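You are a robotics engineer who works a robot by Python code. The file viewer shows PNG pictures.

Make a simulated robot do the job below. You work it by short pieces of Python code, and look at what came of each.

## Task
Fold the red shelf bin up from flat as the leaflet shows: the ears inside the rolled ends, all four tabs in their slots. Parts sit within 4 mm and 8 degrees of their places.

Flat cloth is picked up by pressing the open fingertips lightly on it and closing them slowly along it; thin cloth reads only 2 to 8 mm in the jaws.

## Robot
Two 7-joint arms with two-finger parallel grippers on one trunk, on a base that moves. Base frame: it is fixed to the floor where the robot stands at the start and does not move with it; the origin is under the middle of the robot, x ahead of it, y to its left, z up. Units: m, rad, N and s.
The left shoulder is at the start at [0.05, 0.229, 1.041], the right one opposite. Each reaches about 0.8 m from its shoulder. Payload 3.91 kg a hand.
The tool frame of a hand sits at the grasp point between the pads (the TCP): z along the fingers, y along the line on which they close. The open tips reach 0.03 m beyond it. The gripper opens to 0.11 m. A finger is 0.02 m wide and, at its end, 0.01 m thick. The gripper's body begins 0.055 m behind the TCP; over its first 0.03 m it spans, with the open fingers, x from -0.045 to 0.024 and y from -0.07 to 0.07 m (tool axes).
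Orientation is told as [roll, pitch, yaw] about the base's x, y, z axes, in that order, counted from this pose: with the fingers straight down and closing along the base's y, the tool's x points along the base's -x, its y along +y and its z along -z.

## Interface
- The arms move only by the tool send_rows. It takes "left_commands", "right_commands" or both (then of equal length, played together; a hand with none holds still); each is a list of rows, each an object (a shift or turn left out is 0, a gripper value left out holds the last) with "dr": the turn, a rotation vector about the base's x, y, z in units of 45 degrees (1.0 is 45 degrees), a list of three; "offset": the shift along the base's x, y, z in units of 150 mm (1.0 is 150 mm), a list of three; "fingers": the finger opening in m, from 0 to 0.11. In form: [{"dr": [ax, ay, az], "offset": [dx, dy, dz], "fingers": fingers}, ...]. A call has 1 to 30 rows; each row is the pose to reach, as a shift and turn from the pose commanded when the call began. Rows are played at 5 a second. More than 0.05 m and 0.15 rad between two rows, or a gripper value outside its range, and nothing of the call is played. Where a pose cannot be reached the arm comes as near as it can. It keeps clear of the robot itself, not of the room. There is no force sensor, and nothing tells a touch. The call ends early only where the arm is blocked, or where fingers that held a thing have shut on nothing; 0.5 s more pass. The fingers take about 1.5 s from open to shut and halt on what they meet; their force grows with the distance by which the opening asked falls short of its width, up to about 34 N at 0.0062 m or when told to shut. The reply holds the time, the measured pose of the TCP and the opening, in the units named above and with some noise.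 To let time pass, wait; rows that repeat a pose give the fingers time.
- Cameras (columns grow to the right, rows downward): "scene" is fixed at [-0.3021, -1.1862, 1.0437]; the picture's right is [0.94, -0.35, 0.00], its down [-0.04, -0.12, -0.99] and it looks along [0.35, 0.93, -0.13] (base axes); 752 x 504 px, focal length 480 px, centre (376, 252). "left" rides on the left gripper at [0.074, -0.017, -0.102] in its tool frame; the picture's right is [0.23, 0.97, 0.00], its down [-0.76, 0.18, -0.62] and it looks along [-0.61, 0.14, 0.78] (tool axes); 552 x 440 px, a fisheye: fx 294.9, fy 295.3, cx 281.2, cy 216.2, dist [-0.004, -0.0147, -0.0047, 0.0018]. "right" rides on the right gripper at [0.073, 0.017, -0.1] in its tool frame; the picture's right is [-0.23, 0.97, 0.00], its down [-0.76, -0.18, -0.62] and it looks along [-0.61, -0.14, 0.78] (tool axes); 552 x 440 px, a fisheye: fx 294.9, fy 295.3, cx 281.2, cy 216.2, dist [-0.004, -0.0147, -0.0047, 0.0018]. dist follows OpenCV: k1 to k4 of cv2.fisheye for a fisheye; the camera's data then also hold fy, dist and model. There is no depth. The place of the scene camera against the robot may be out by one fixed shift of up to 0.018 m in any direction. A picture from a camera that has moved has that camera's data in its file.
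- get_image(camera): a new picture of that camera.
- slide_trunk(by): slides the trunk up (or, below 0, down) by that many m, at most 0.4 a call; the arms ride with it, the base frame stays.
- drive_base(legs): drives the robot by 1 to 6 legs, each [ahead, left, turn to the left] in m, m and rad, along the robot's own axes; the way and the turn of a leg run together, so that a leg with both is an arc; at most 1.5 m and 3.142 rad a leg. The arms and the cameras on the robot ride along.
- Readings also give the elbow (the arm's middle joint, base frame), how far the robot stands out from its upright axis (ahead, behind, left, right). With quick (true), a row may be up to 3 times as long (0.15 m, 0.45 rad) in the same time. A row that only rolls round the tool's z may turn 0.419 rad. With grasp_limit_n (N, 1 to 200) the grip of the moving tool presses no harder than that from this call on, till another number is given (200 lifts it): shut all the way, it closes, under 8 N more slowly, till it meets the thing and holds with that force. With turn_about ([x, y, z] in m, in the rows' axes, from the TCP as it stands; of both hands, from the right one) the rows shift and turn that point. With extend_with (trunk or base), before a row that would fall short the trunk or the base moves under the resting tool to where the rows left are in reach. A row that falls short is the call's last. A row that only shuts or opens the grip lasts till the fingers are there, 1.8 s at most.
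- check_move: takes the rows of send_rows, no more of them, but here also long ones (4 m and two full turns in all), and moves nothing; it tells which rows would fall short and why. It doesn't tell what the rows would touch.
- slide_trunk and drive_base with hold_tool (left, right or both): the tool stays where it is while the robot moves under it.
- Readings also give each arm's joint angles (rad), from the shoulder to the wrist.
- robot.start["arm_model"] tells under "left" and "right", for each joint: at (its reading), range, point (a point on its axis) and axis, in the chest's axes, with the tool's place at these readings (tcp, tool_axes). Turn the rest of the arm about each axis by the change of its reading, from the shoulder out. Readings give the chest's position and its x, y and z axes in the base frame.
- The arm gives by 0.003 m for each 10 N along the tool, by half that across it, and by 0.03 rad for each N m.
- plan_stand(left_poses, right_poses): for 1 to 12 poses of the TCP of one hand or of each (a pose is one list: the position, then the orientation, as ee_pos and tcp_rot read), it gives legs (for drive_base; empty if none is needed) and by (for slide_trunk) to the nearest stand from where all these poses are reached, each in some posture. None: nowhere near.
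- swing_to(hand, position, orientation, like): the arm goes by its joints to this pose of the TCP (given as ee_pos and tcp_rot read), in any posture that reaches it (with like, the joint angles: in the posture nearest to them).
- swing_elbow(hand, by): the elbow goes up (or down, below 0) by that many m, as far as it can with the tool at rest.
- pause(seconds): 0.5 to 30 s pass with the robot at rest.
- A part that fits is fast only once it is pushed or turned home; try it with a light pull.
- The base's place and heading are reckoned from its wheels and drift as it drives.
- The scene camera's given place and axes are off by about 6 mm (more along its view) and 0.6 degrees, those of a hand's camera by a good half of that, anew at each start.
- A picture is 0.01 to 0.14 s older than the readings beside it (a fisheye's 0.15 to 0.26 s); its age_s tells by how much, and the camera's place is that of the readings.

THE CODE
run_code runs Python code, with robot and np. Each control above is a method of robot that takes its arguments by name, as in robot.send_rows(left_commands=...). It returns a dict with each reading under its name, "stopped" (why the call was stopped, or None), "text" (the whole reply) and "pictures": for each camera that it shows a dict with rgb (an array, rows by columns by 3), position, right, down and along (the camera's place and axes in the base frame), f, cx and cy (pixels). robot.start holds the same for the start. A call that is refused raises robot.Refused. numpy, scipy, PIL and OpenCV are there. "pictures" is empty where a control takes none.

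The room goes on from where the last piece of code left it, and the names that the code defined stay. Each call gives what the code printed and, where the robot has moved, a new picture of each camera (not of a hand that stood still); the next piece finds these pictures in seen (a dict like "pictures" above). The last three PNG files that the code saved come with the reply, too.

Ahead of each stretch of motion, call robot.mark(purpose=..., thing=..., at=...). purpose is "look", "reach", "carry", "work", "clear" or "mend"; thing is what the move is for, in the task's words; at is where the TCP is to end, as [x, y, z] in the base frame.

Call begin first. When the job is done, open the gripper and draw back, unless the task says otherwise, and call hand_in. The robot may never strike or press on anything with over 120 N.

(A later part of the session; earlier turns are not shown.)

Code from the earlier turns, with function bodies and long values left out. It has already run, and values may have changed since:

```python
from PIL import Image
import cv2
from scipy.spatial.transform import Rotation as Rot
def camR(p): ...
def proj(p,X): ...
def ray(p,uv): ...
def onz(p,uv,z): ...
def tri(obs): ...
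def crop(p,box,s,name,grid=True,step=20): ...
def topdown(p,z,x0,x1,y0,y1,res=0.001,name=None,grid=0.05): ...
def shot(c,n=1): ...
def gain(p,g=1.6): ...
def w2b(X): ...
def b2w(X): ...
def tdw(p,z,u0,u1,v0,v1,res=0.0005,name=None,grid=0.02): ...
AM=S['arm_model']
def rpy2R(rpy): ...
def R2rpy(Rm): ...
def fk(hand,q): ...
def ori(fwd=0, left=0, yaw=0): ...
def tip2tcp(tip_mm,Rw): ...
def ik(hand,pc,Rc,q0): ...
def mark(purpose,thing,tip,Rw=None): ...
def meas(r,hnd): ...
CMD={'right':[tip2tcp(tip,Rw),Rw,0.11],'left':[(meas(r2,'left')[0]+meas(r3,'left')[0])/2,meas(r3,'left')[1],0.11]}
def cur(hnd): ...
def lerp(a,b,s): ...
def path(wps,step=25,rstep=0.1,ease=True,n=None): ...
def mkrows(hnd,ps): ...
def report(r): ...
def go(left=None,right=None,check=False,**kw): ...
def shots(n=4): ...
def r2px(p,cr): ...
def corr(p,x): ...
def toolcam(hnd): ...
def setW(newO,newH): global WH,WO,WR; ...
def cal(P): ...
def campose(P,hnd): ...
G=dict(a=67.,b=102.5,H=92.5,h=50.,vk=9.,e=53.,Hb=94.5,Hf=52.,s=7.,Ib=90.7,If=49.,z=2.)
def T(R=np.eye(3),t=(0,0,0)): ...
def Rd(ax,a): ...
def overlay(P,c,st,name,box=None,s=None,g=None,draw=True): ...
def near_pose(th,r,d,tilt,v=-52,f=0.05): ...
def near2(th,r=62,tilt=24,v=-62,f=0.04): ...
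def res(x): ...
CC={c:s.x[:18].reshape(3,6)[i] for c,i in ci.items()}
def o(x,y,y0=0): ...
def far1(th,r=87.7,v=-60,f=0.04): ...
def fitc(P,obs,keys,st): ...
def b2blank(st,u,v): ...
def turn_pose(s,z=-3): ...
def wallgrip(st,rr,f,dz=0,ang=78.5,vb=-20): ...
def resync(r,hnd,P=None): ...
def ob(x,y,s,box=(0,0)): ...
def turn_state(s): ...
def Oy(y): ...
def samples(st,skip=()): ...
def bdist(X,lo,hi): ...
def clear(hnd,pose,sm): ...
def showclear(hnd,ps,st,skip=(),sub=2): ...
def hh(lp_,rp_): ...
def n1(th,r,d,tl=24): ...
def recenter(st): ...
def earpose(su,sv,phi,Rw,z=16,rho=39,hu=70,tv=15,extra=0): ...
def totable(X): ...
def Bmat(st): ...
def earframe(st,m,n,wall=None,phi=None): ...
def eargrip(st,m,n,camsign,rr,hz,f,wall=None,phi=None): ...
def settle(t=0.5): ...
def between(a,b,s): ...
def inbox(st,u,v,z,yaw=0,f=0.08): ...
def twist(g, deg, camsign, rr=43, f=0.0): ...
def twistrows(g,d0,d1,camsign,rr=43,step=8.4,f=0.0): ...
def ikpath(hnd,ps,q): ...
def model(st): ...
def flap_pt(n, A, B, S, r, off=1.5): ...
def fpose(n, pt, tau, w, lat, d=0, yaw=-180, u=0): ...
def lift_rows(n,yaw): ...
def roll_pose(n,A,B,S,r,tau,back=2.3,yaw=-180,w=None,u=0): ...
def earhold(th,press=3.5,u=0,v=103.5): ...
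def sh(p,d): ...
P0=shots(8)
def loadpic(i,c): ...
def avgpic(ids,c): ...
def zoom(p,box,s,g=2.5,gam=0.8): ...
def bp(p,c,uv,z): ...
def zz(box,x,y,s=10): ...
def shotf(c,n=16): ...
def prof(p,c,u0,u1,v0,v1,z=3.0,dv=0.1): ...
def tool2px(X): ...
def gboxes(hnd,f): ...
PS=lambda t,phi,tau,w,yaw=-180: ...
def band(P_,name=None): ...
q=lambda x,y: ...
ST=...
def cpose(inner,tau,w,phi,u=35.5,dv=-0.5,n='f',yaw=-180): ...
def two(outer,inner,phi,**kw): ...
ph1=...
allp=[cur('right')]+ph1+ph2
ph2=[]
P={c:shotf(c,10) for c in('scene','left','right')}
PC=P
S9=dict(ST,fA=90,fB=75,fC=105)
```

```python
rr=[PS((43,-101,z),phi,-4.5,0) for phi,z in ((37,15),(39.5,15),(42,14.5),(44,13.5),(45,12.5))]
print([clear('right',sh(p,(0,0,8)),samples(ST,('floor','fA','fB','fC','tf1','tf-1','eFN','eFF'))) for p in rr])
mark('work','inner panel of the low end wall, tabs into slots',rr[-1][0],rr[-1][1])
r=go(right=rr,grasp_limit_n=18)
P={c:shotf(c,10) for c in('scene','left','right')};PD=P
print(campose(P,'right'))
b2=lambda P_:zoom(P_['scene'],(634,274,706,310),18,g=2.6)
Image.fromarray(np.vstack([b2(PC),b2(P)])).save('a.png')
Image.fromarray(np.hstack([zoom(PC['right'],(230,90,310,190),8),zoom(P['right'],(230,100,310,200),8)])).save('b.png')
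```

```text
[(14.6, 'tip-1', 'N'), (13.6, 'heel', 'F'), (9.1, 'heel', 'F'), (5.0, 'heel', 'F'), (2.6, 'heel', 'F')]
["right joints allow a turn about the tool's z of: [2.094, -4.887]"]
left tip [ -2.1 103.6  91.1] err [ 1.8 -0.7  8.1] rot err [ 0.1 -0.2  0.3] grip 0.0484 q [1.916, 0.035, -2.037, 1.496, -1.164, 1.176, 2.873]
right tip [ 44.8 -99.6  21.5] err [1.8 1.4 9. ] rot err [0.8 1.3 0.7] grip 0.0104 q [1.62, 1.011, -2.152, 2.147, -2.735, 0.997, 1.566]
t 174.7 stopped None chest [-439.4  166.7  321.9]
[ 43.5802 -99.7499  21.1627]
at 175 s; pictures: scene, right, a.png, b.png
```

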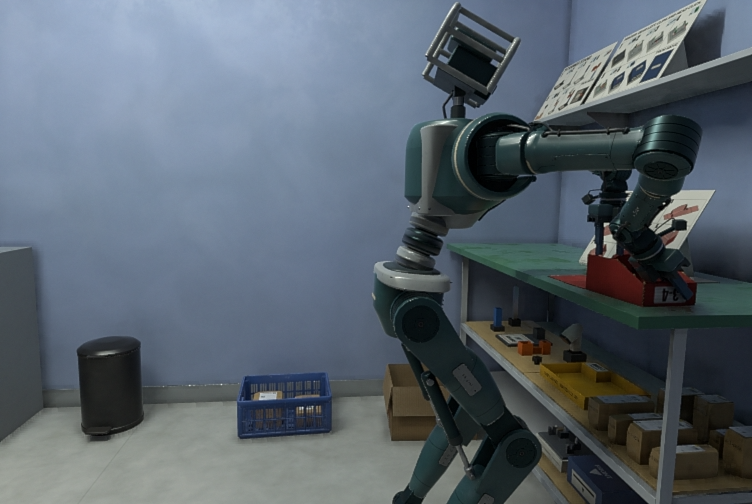

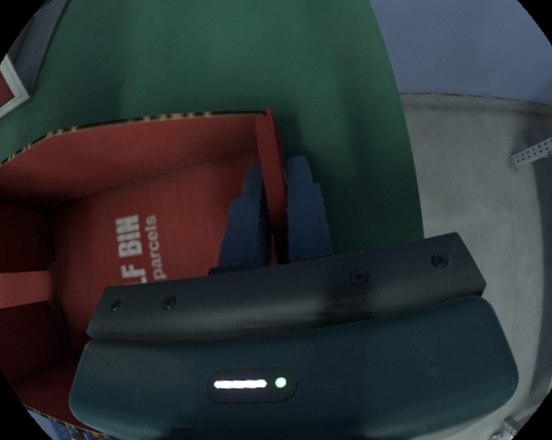

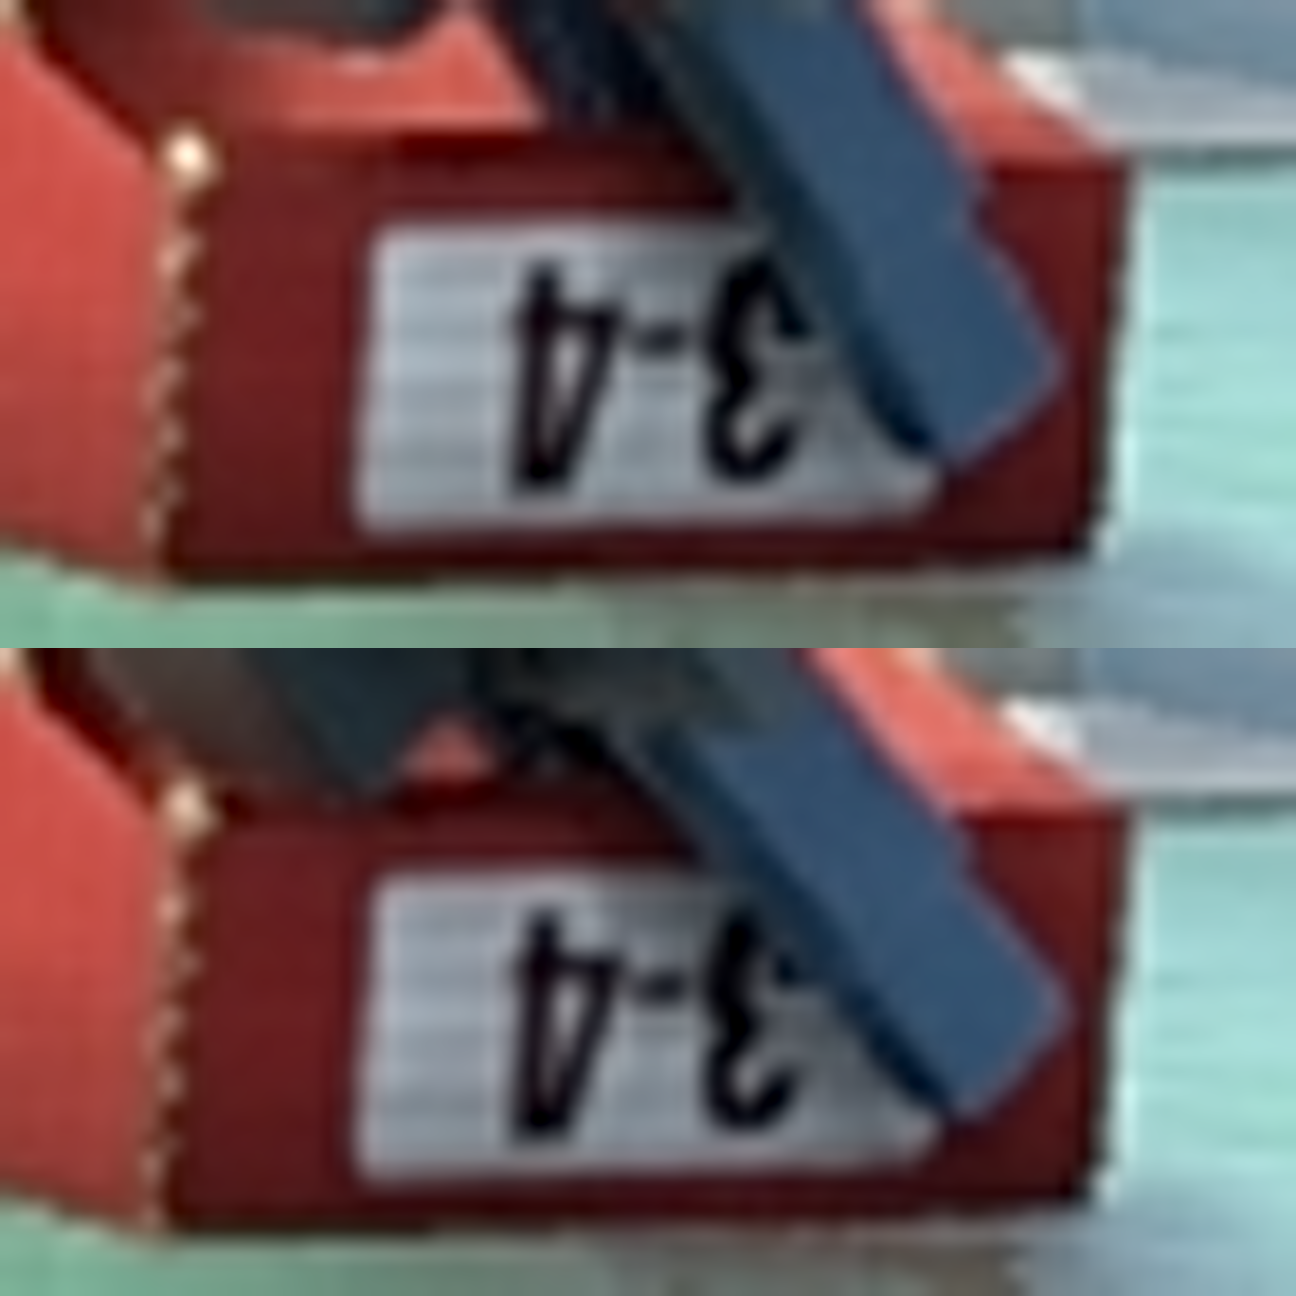

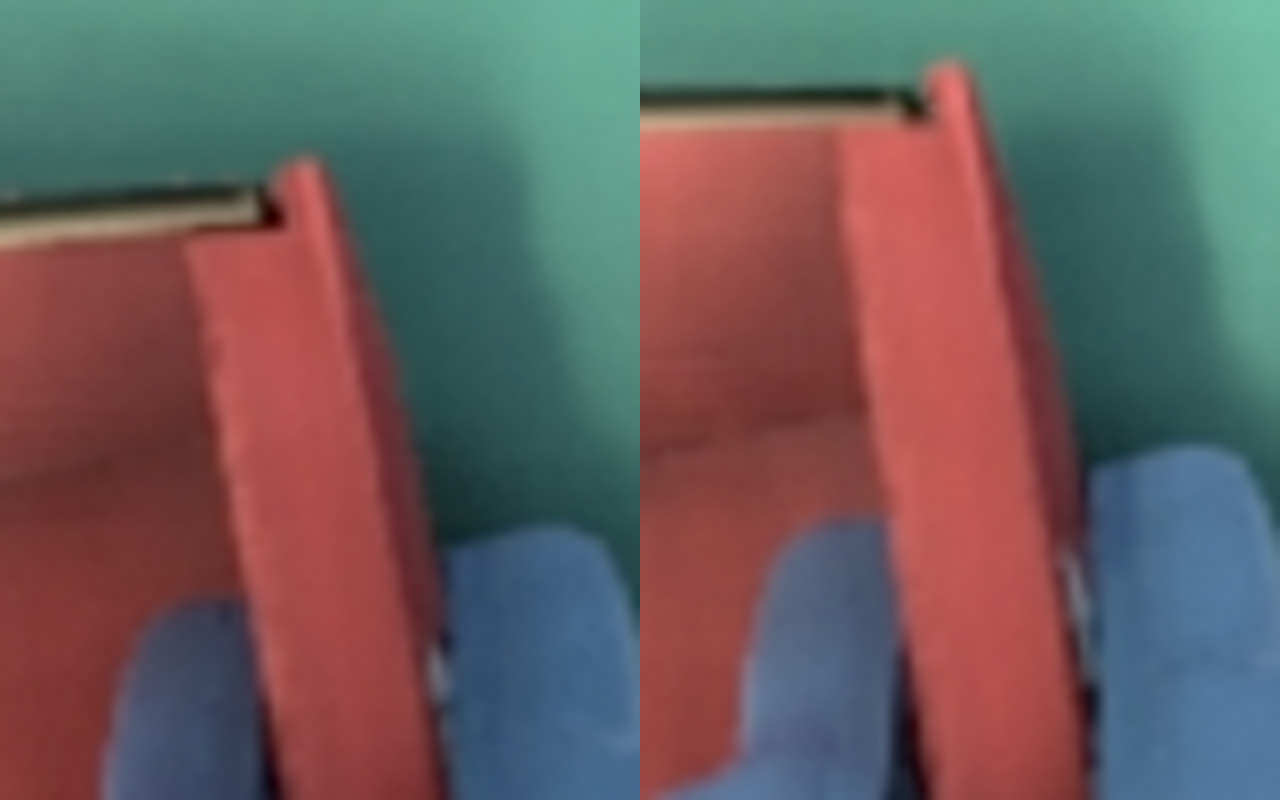

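```python
def edge(P_,x0,x1,y0,y1,ch=0):
    a=P_['scene'].get('f32',P_['scene']['rgb']).astype(float)[y0:y1,x0:x1,ch].mean(1);return np.round(a)
rr=[PS((43.5,-100.7,z),phi,-4.5,0) for phi,z in ((46.3,12.5),(47.7,12),(49,11.5))]
r=go(right=rr)
P={c:shotf(c,10) for c in('scene','left','right')};PE=P
print(campose(P,'right'))
for P_ in (PC,PD,PE): print(edge(P_,689,692,278,288),edge(P_,643,646,278,288,1))
Image.fromarray(np.vstack([b2(PC),b2(P)])).save('a.png')
Image.fromarray(np.hstack([zoom(PD['right'],(230,90,310,190),8),zoom(P['right'],(230,90,310,190),8)])).save('b.png')
```

```text
['right hand out of reach, approached as far as the arm can: row 3 (row 3: joint 5 at its end (1 is at the shoulder); short by 0.004 m and 0.052 rad)', "right joints allow a turn about the tool's z of: [1.92, -4.538]"]
left tip [ -2.1 103.6  91.1] err [ 1.8 -0.7  8.1] rot err [ 0.1 -0.2  0.1] grip 0.0484 q [1.916, 0.035, -2.035, 1.496, -1.162, 1.178, 2.873]
right tip [ 45.  -99.5  21.7] err [ 1.5  1.2 10.2] rot err [1.  4.8 0.7] grip 0.01 q [1.258, 1.087, -1.731, 2.15, -2.745, 1.063, 1.363]
t 175.5 stopped None chest [-439.3  166.6  321.5]
[ 45.1932 -99.1395  21.9927]
[77. 73. 66. 65. 54. 30. 27. 26. 26. 24.] [10. 10. 12. 32. 65. 51. 30. 17. 19. 30.]
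[82. 80. 73. 73. 61. 33. 28. 27. 27. 24.] [11. 11. 14. 28. 46. 45. 27. 16. 16. 21.]
[85. 80. 72. 72. 61. 33. 27. 27. 26. 23.] [12. 10.  8. 18. 45. 40. 24. 14. 16. 21.]
at 176 s; pictures: scene, a.png, b.png
```

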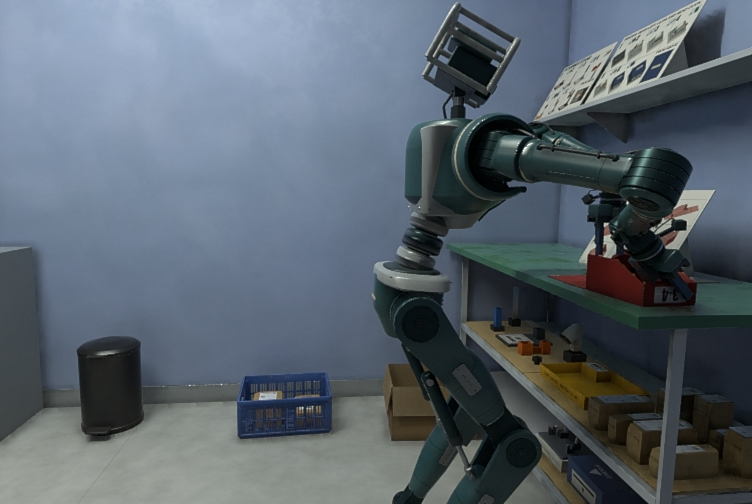

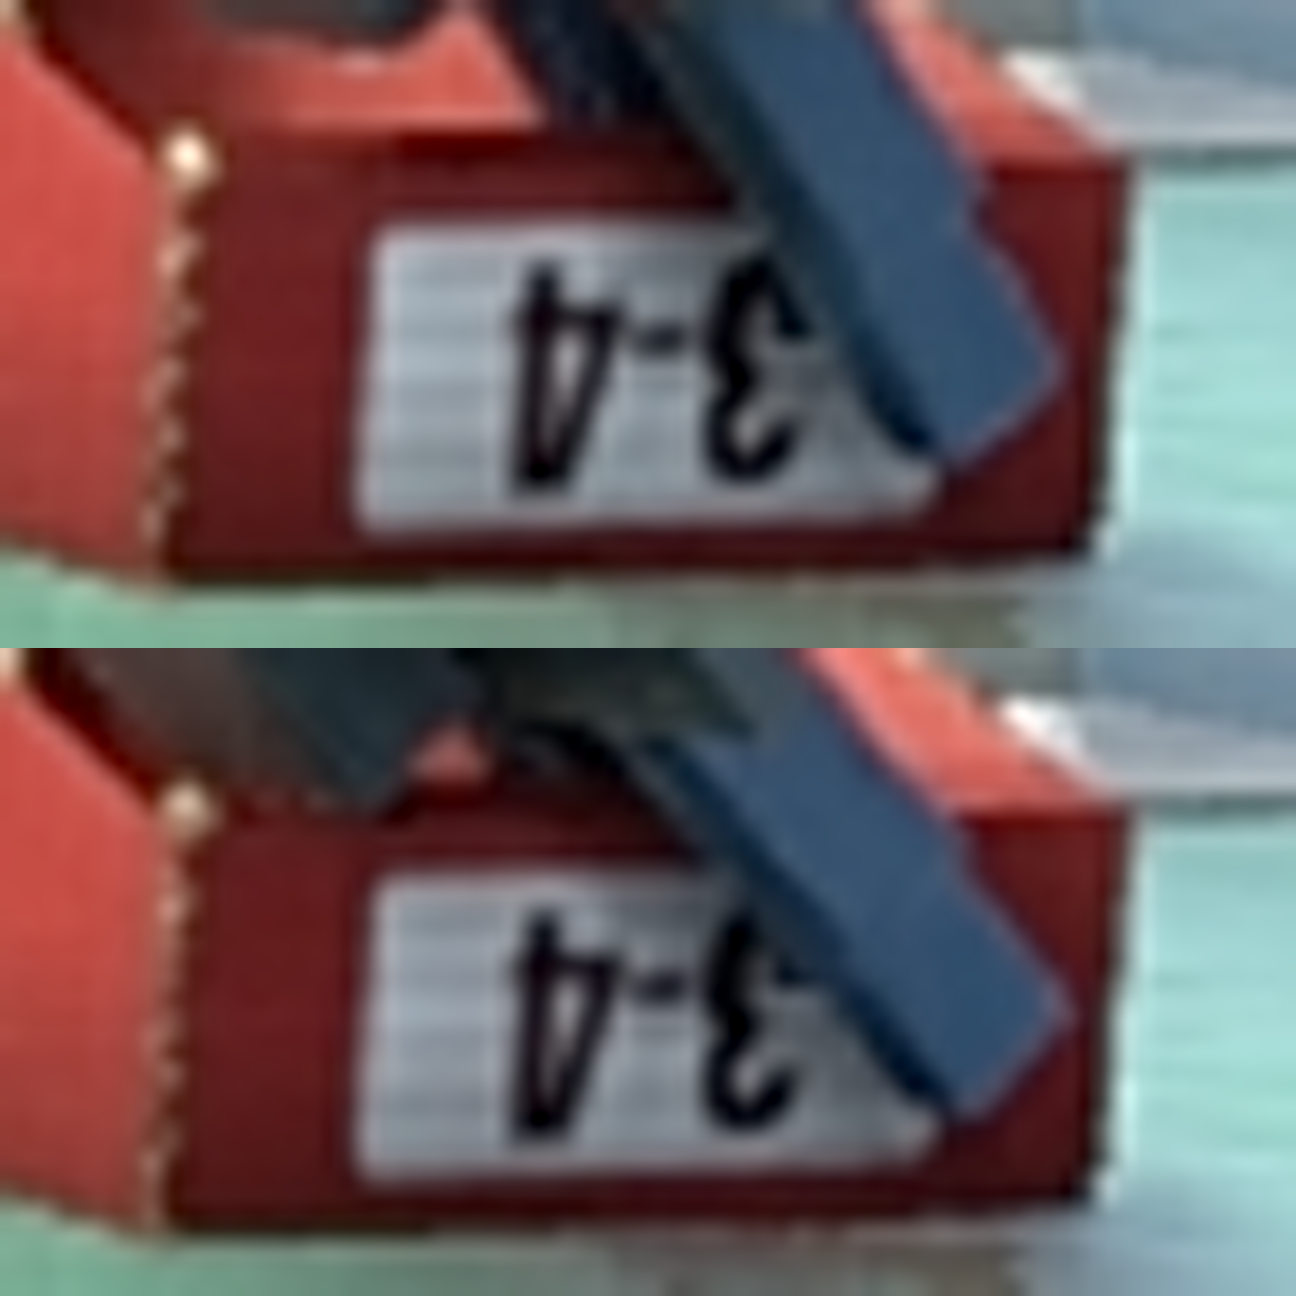

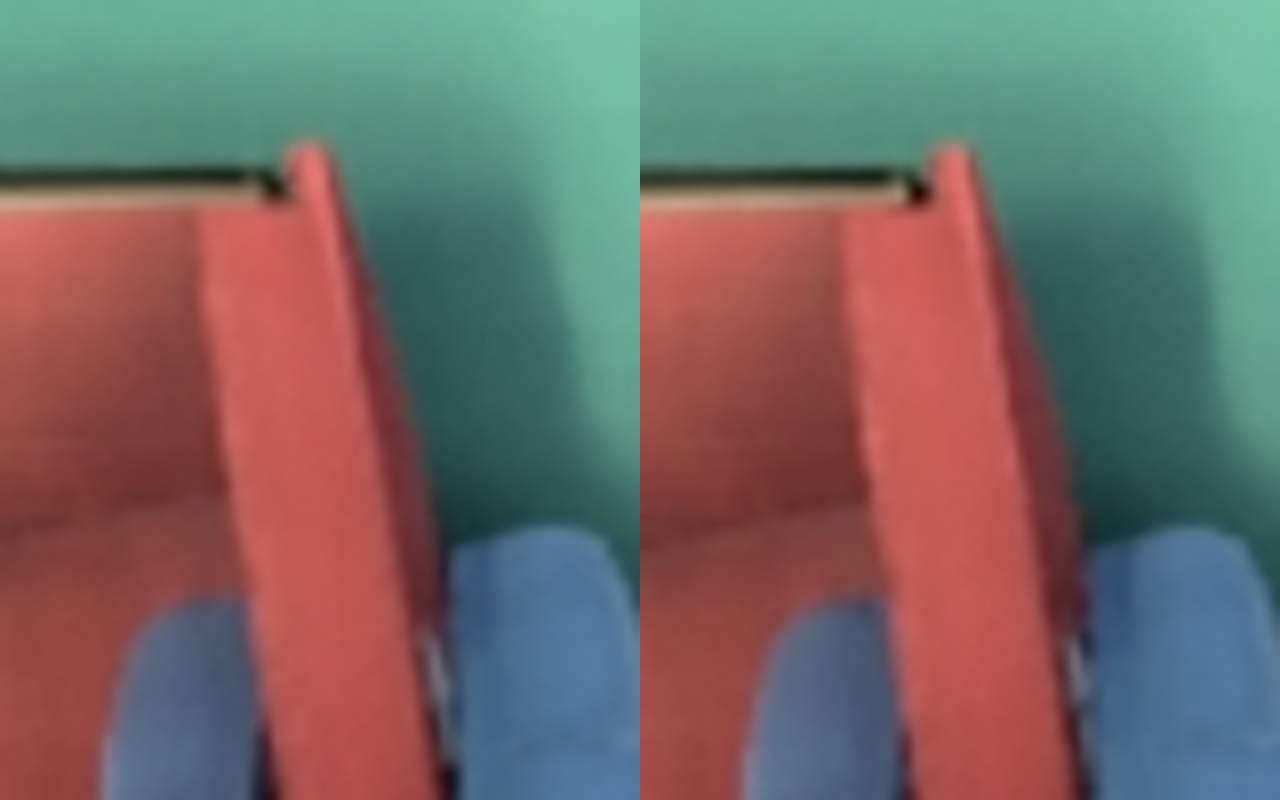

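```python
bx=(248,102,282,128)
Image.fromarray(np.hstack([zoom(PC['right'],bx,19),zoom(PE['right'],bx,19)])).save('a.png')
def sect(st,n,u):
    # outer outline of the roll in the plane u
    A,B,C=st[n+'A'],st[n+'B'],st[n+'C'];d=lambda t:np.array([-np.cos(np.radians(t)),np.sin(np.radians(t))]);nr=lambda t:np.array([-np.sin(np.radians(t)),-np.cos(np.radians(t))])
    hb=np.array([0,1.5])+G['H'+n]*d(A);hc=hb+G['s']*d(A+B)
    pts=[hb-10*d(A)+1.5*nr(A)]+[hb+1.5*nr(t) for t in np.linspace(A,A+B,5)]+[hc+1.5*nr(t) for t in np.linspace(A+B,A+B+C,7)]
    sg=1 if n=='f' else -1
    return np.array([[u+st['u'],sg*(p[0]-102.5)+st['v'],p[1]] for p in pts])
ims=[]
for P_,(du,dv) in ((PC,(0,0)),(PE,(0,0))):
    im=zoom(P_['right'],bx,19);q_=corr(P_['right'],CC['right'])
    for B,col in ((58,(255,255,0)),(90,(0,255,255))):
        for u_ in (64,68):
            X=sect(dict(ST,fA=90,fB=B,fC=180-B,u=du,v=dv),'f',u_)
            if u_==68: X=X[:6]
            uv=(proj(q_,w2b(X/1000))-bx[:2]+.5)*19;cv2.polylines(im,[uv.astype(np.int32)],False,col,1,cv2.LINE_AA)
    ims.append(im)
Image.fromarray(np.hstack(ims)).save('b.png')
```

```text
at 176 s; pictures: a.png, b.png
```

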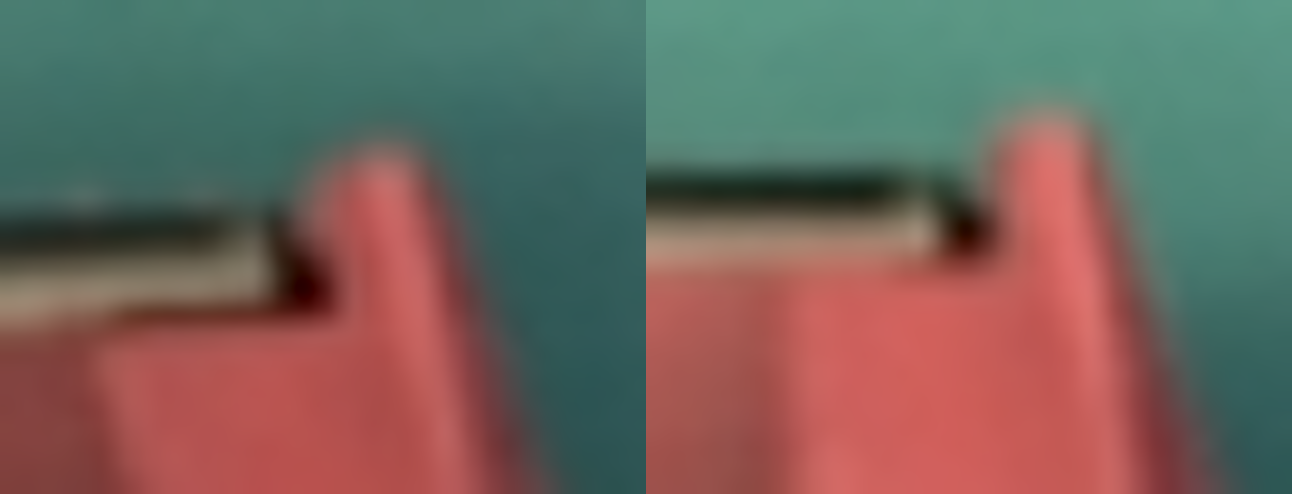

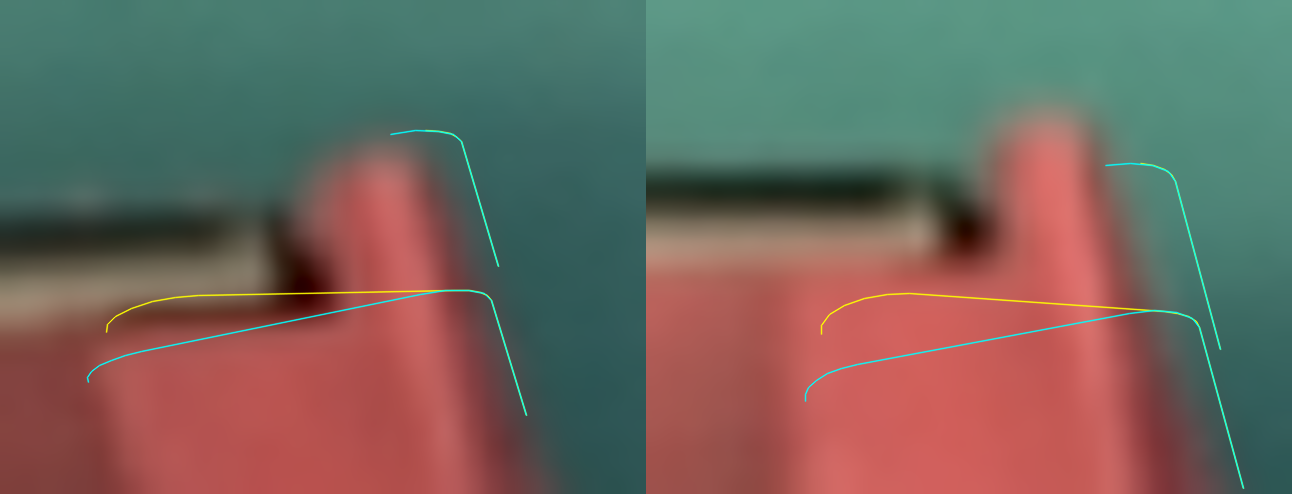

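```python
G['Hf']=50.8
print(r['text'])
print([ (j['range']) for j in AM['right']['joints']] if 'joints' in AM['right'] else AM['right'])
go(right=[PS((43.5,-100.7,11.5),49,-4.5,0),PS((43.5,-100.7,10),50,-4.5,0),PS((43.5,-100.7,8),51,-4.5,0)],check=True);
```

```text
t: 175.5
left_ee_pos: [0.7228, -0.2121, 0.9204]
left_tcp_rot: [0.004, 0.002, -1.785]
left_grip_width: 0.0484
left_joint angles: [1.916, 0.035, -2.035, 1.496, -1.162, 1.178, 2.873]
left_elbow: [0.6896, 0.0668, 1.2179]
right_ee_pos: [0.714, -0.4157, 0.8425]
right_tcp_rot: [0.083, 0.77, 3.045]
right_grip_width: 0.01
right_joint angles: [1.258, 1.087, -1.731, 2.15, -2.745, 1.063, 1.363]
right_elbow: [0.3944, -0.6033, 1.0691]
right hand out of reach, approached as far as the arm can: row 3 (row 3: joint 5 at its end (1 is at the shoulder); short by 0.004 m and 0.052 rad)
right joints allow a turn about the tool's z of: [1.92, -4.538]
trunk travel left (down, up): [-0.342, 0.161]
robot x, y, heading: [0.3029, -0.076, -0.217]
stands out: [0.503, 0.295, 0.295, 0.557]
chest position: [0.3031, -0.0749, 1.1208]
chest axes: [[0.976, -0.2177, 0.0017], [0.2177, 0.976, -0.0003], [-0.0016, 0.0007, 1.0]]
{'at': [-0.08517, 2.25811, 0.63024, 2.00364, -0.74054, 1.65544, -2.41274], 'range': [[-1.15192, 2.96706], [-0.40143, 2.56563], [-2.56563, 2.56563], [0.03491, 2.51327], [-2.86234, 2.86234], [-2.00713, 2.00713], [-3.00197, 3.00197]], 'point': [[0.05, -0.1646, 0.0], [0.05, -0.229, 0.0], [0.055, -0.3009, 0.0588], [0.0836, -0.4611, 0.2037], [0.163, -0.4083, 0.2265], [0.3146, -0.2729, 0.2437], [0.3146, -0.2729, 0.1887]], 'axis': [[0.0, -1.0, 0.0], [-0.9964, 0.0, 0.085], [0.0539, -0.773, 0.6321], [-0.5342, 0.5125, 0.6723], [0.7432, 0.6637, 0.0845], [-0.6661, 0.7459, 0.0001], [0.0, 0.0001, -1.0]], 'slides': [False, False, False, False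, False, False, False], 'tcp': [0.3146, -0.2729, 0.0537], 'tool_axes': [[-1.0, -0.0001, 0.0], [-0.0001, 1.0, 0.0001], [0.0, 0.0001, -1.0]]}
3 rows: right hand would fall short: row 3 (row 3: joint 5 at its end (1 is at the shoulder); short by 0.005 m and 0.035 rad; another posture of the arm reaches the last pose; with extend_with the robot looks for a place from which the rows are in reach)
at 176 s; pictures: scene
```

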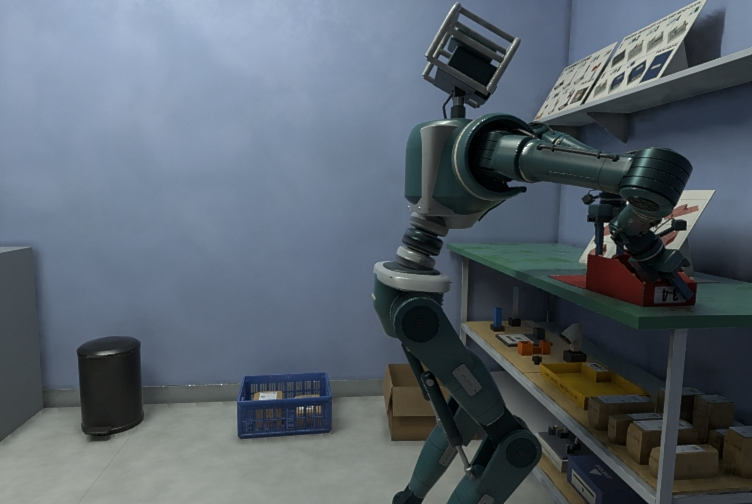

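```python
e=PS((44,-100.7,14.5),46,-4.5,0);CMD['right']=[tip2tcp(e[0],e[1]),e[1],0.0]
rr=[PS((44,-100.9,z),phi,-4.5,0) for phi,z in ((44.5,12),(44,8.5),(43.7,5),(43.5,1.5),(43.5,-1))]
c=go(right=rr,check=True)
if 'every row' in c['text']:
    r=go(right=rr,grasp_limit_n=14)
    P={c:shotf(c,10) for c in('scene','left','right')};PF=P
    print(campose(P,'right'))
    for P_ in (PC,PE,PF): print(edge(P_,689,692,278,288),edge(P_,643,646,278,288,1))
    Image.fromarray(np.vstack([b2(PE),b2(P)])).save('a.png')
    Image.fromarray(np.hstack([zoom(PE['right'],(240,90,290,150),13),zoom(P['right'],(240,90,290,150),13)])).save('b.png')
```

```text
5 rows: every row is in reach
["right joints allow a turn about the tool's z of: [2.094, -4.887]"]
left tip [ -2.2 103.7  91.2] err [ 1.7 -0.6  8.2] rot err [-0.1 -0.4  0.3] grip 0.0488 q [1.915, 0.035, -2.037, 1.494, -1.164, 1.176, 2.871]
right tip [ 44.7 -99.7  19.1] err [ 0.7  1.2 20.1] rot err [ 0.9 -0.3  0.9] grip 0.0105 q [1.248, 1.08, -1.726, 2.138, -2.742, 1.065, 1.358]
t 176.7 stopped None chest [-440.3  167.6  321.9]
[ 44.0094 -98.6052  19.5353]
[77. 73. 66. 65. 54. 30. 27. 26. 26. 24.] [10. 10. 12. 32. 65. 51. 30. 17. 19. 30.]
[85. 80. 72. 72. 61. 33. 27. 27. 26. 23.] [12. 10.  8. 18. 45. 40. 24. 14. 16. 21.]
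[76. 66. 65. 68. 62. 33. 27. 27. 27. 25.] [12. 10.  9.  9. 19. 35. 21. 13. 18. 20.]
at 177 s; pictures: scene, a.png, b.png
```

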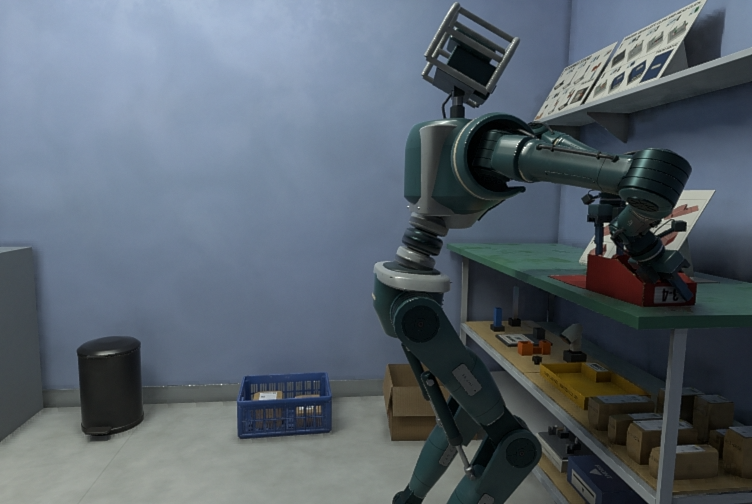

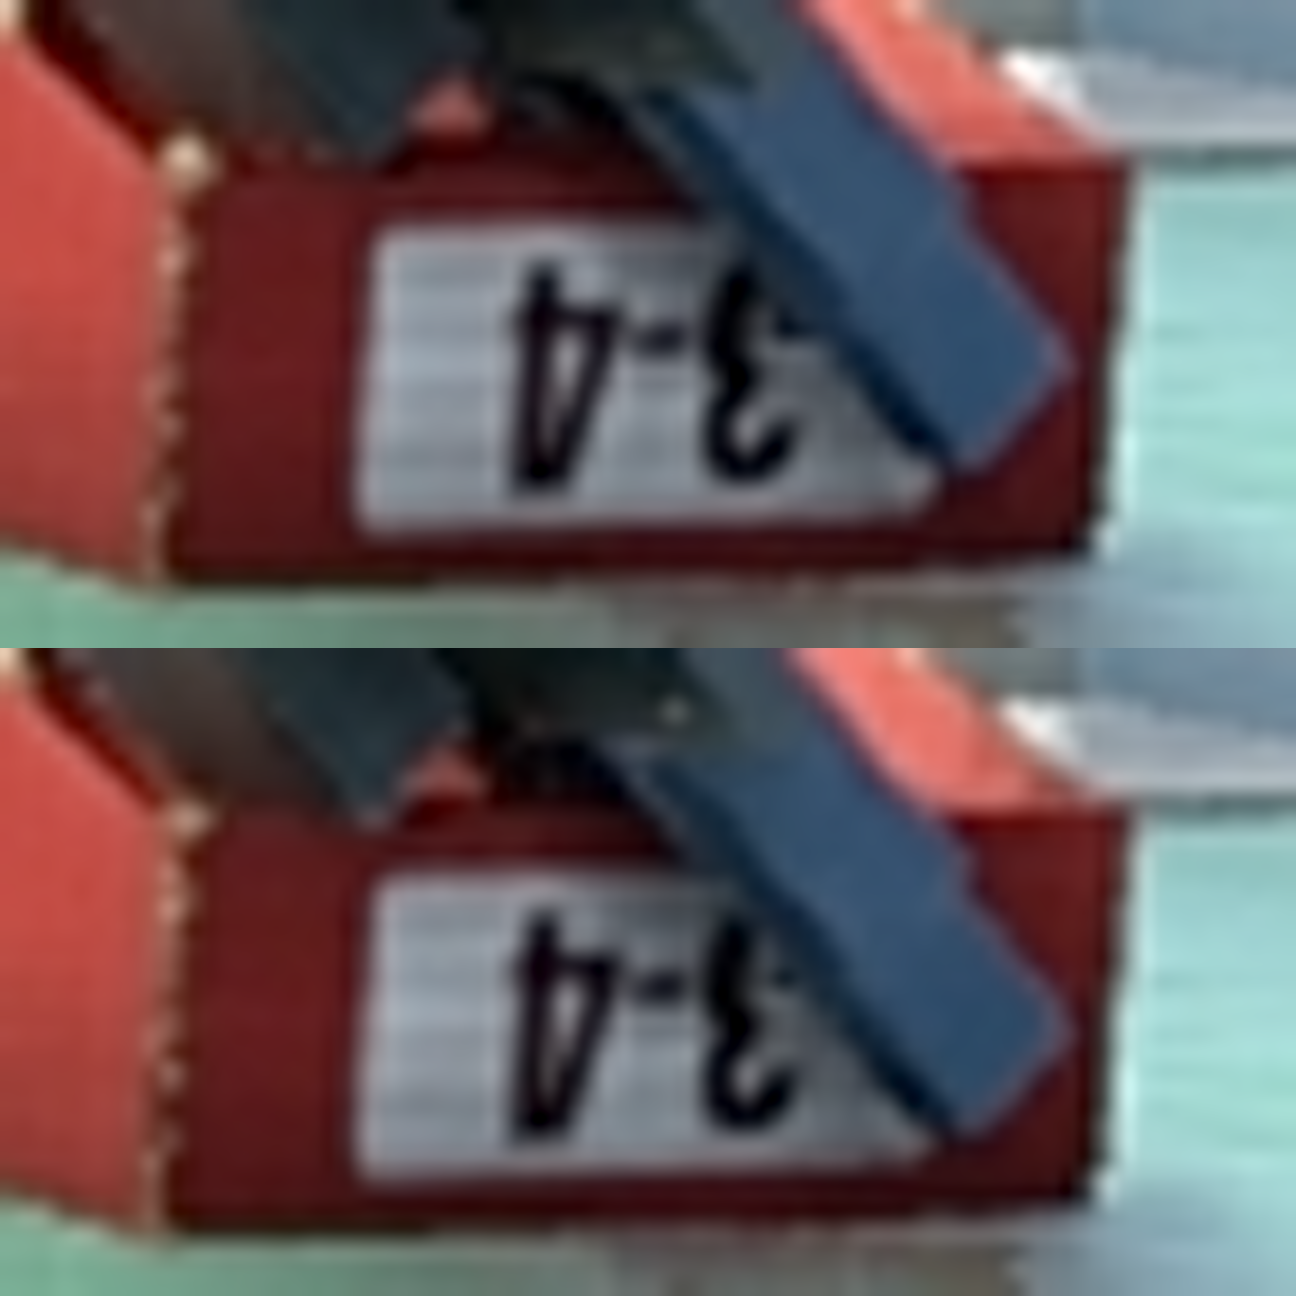

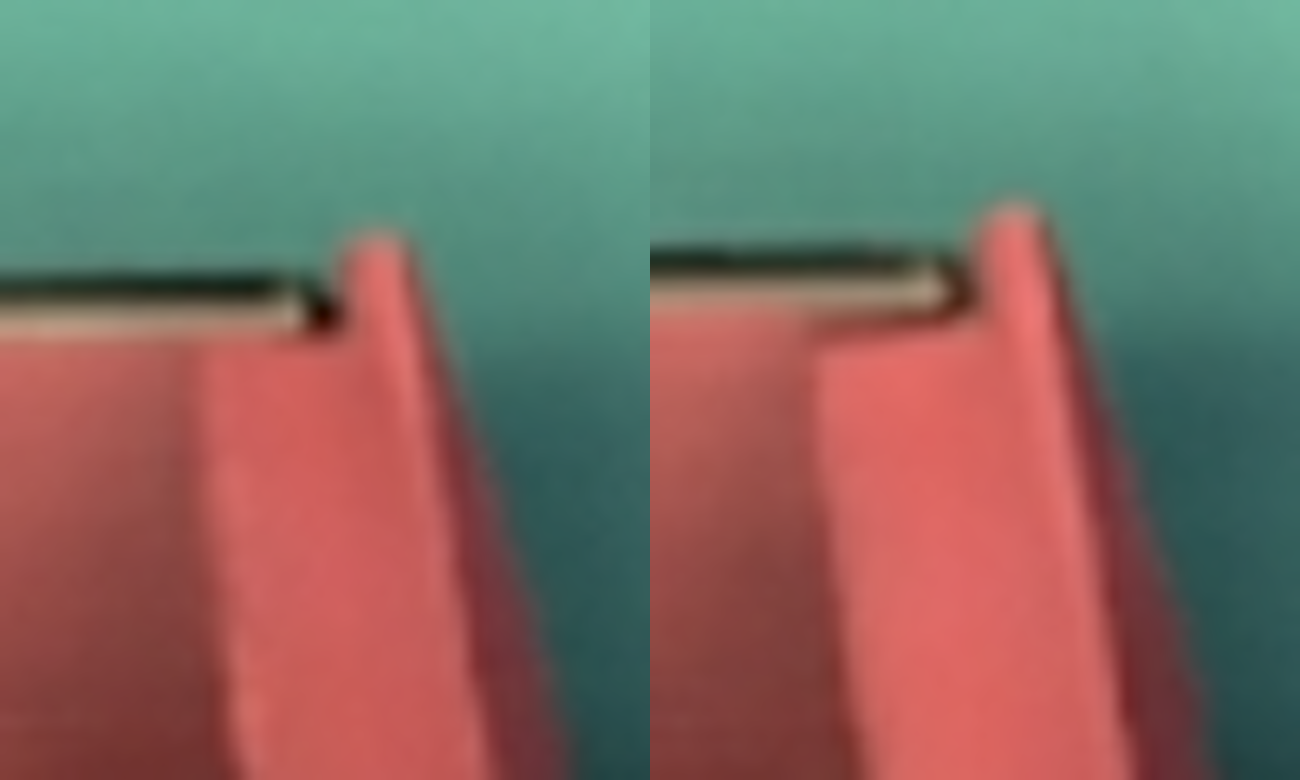

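```python
rr=[PS((44,-100.6,5),43,-4.5,0),PS((44,-100.3,10),42,-4.3,0),PS((44,-100,12),40.5,-4,18),PS((43,-98,18),38,-3.5,27),PS((42,-96.5,22),35,-3,30)]
mark('work','check that the tabs of the low end hold',rr[-1][0],rr[-1][1])
r=go(right=rr)
P=settle();P={c:shotf(c,10) for c in('scene','left','right')};PG=P
for P_ in (PE,PF,PG): print(edge(P_,689,692,278,288),edge(P_,643,646,278,288,1))
Image.fromarray(np.vstack([b2(PF),b2(P)])).save('a.png')
Image.fromarray(np.hstack([zoom(PF['right'],(240,90,290,150),13),zoom(P['right'],(250,90,300,150),13)])).save('b.png')
overlay(P,'right',S9,'c.png',g=2.3,draw=False);
```

```text
["right joints allow a turn about the tool's z of: [1.92, -4.712]"]
left tip [ -2.2 103.9  91.1] err [ 1.6 -0.4  8.1] rot err [ 0.3 -0.1  0.2] grip 0.0488 q [1.918, 0.035, -2.035, 1.497, -1.162, 1.18, 2.875]
right tip [ 41.3 -96.8  23. ] err [-0.7 -0.3  1. ] rot err [ 0.2 -0.5 -0.1] grip 0.0297 q [1.309, 1.049, -1.696, 2.112, -2.491, 1.131, 1.258]
t 178.3 stopped None chest [-439.1  166.3  321.7]
left tip [ -1.7 103.9  91. ] err [ 2.2 -0.4  8. ] rot err [ 0.3 -0.1  0.2] grip 0.0488
right tip [ 39.9 -96.4  22. ] err [-2.1  0.1  0. ] rot err [ 0.2 -0.5 -0.1] grip 0.0297
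[85. 80. 72. 72. 61. 33. 27. 27. 26. 23.] [12. 10.  8. 18. 45. 40. 24. 14. 16. 21.]
[76. 66. 65. 68. 62. 33. 27. 27. 27. 25.] [12. 10.  9.  9. 19. 35. 21. 13. 18. 20.]
[64. 59. 56. 57. 51. 30. 26. 24. 22. 22.] [12. 10. 13. 14. 25. 47. 28. 20. 20. 26.]
at 179 s; pictures: scene, right, a.png, b.png, c.png
```

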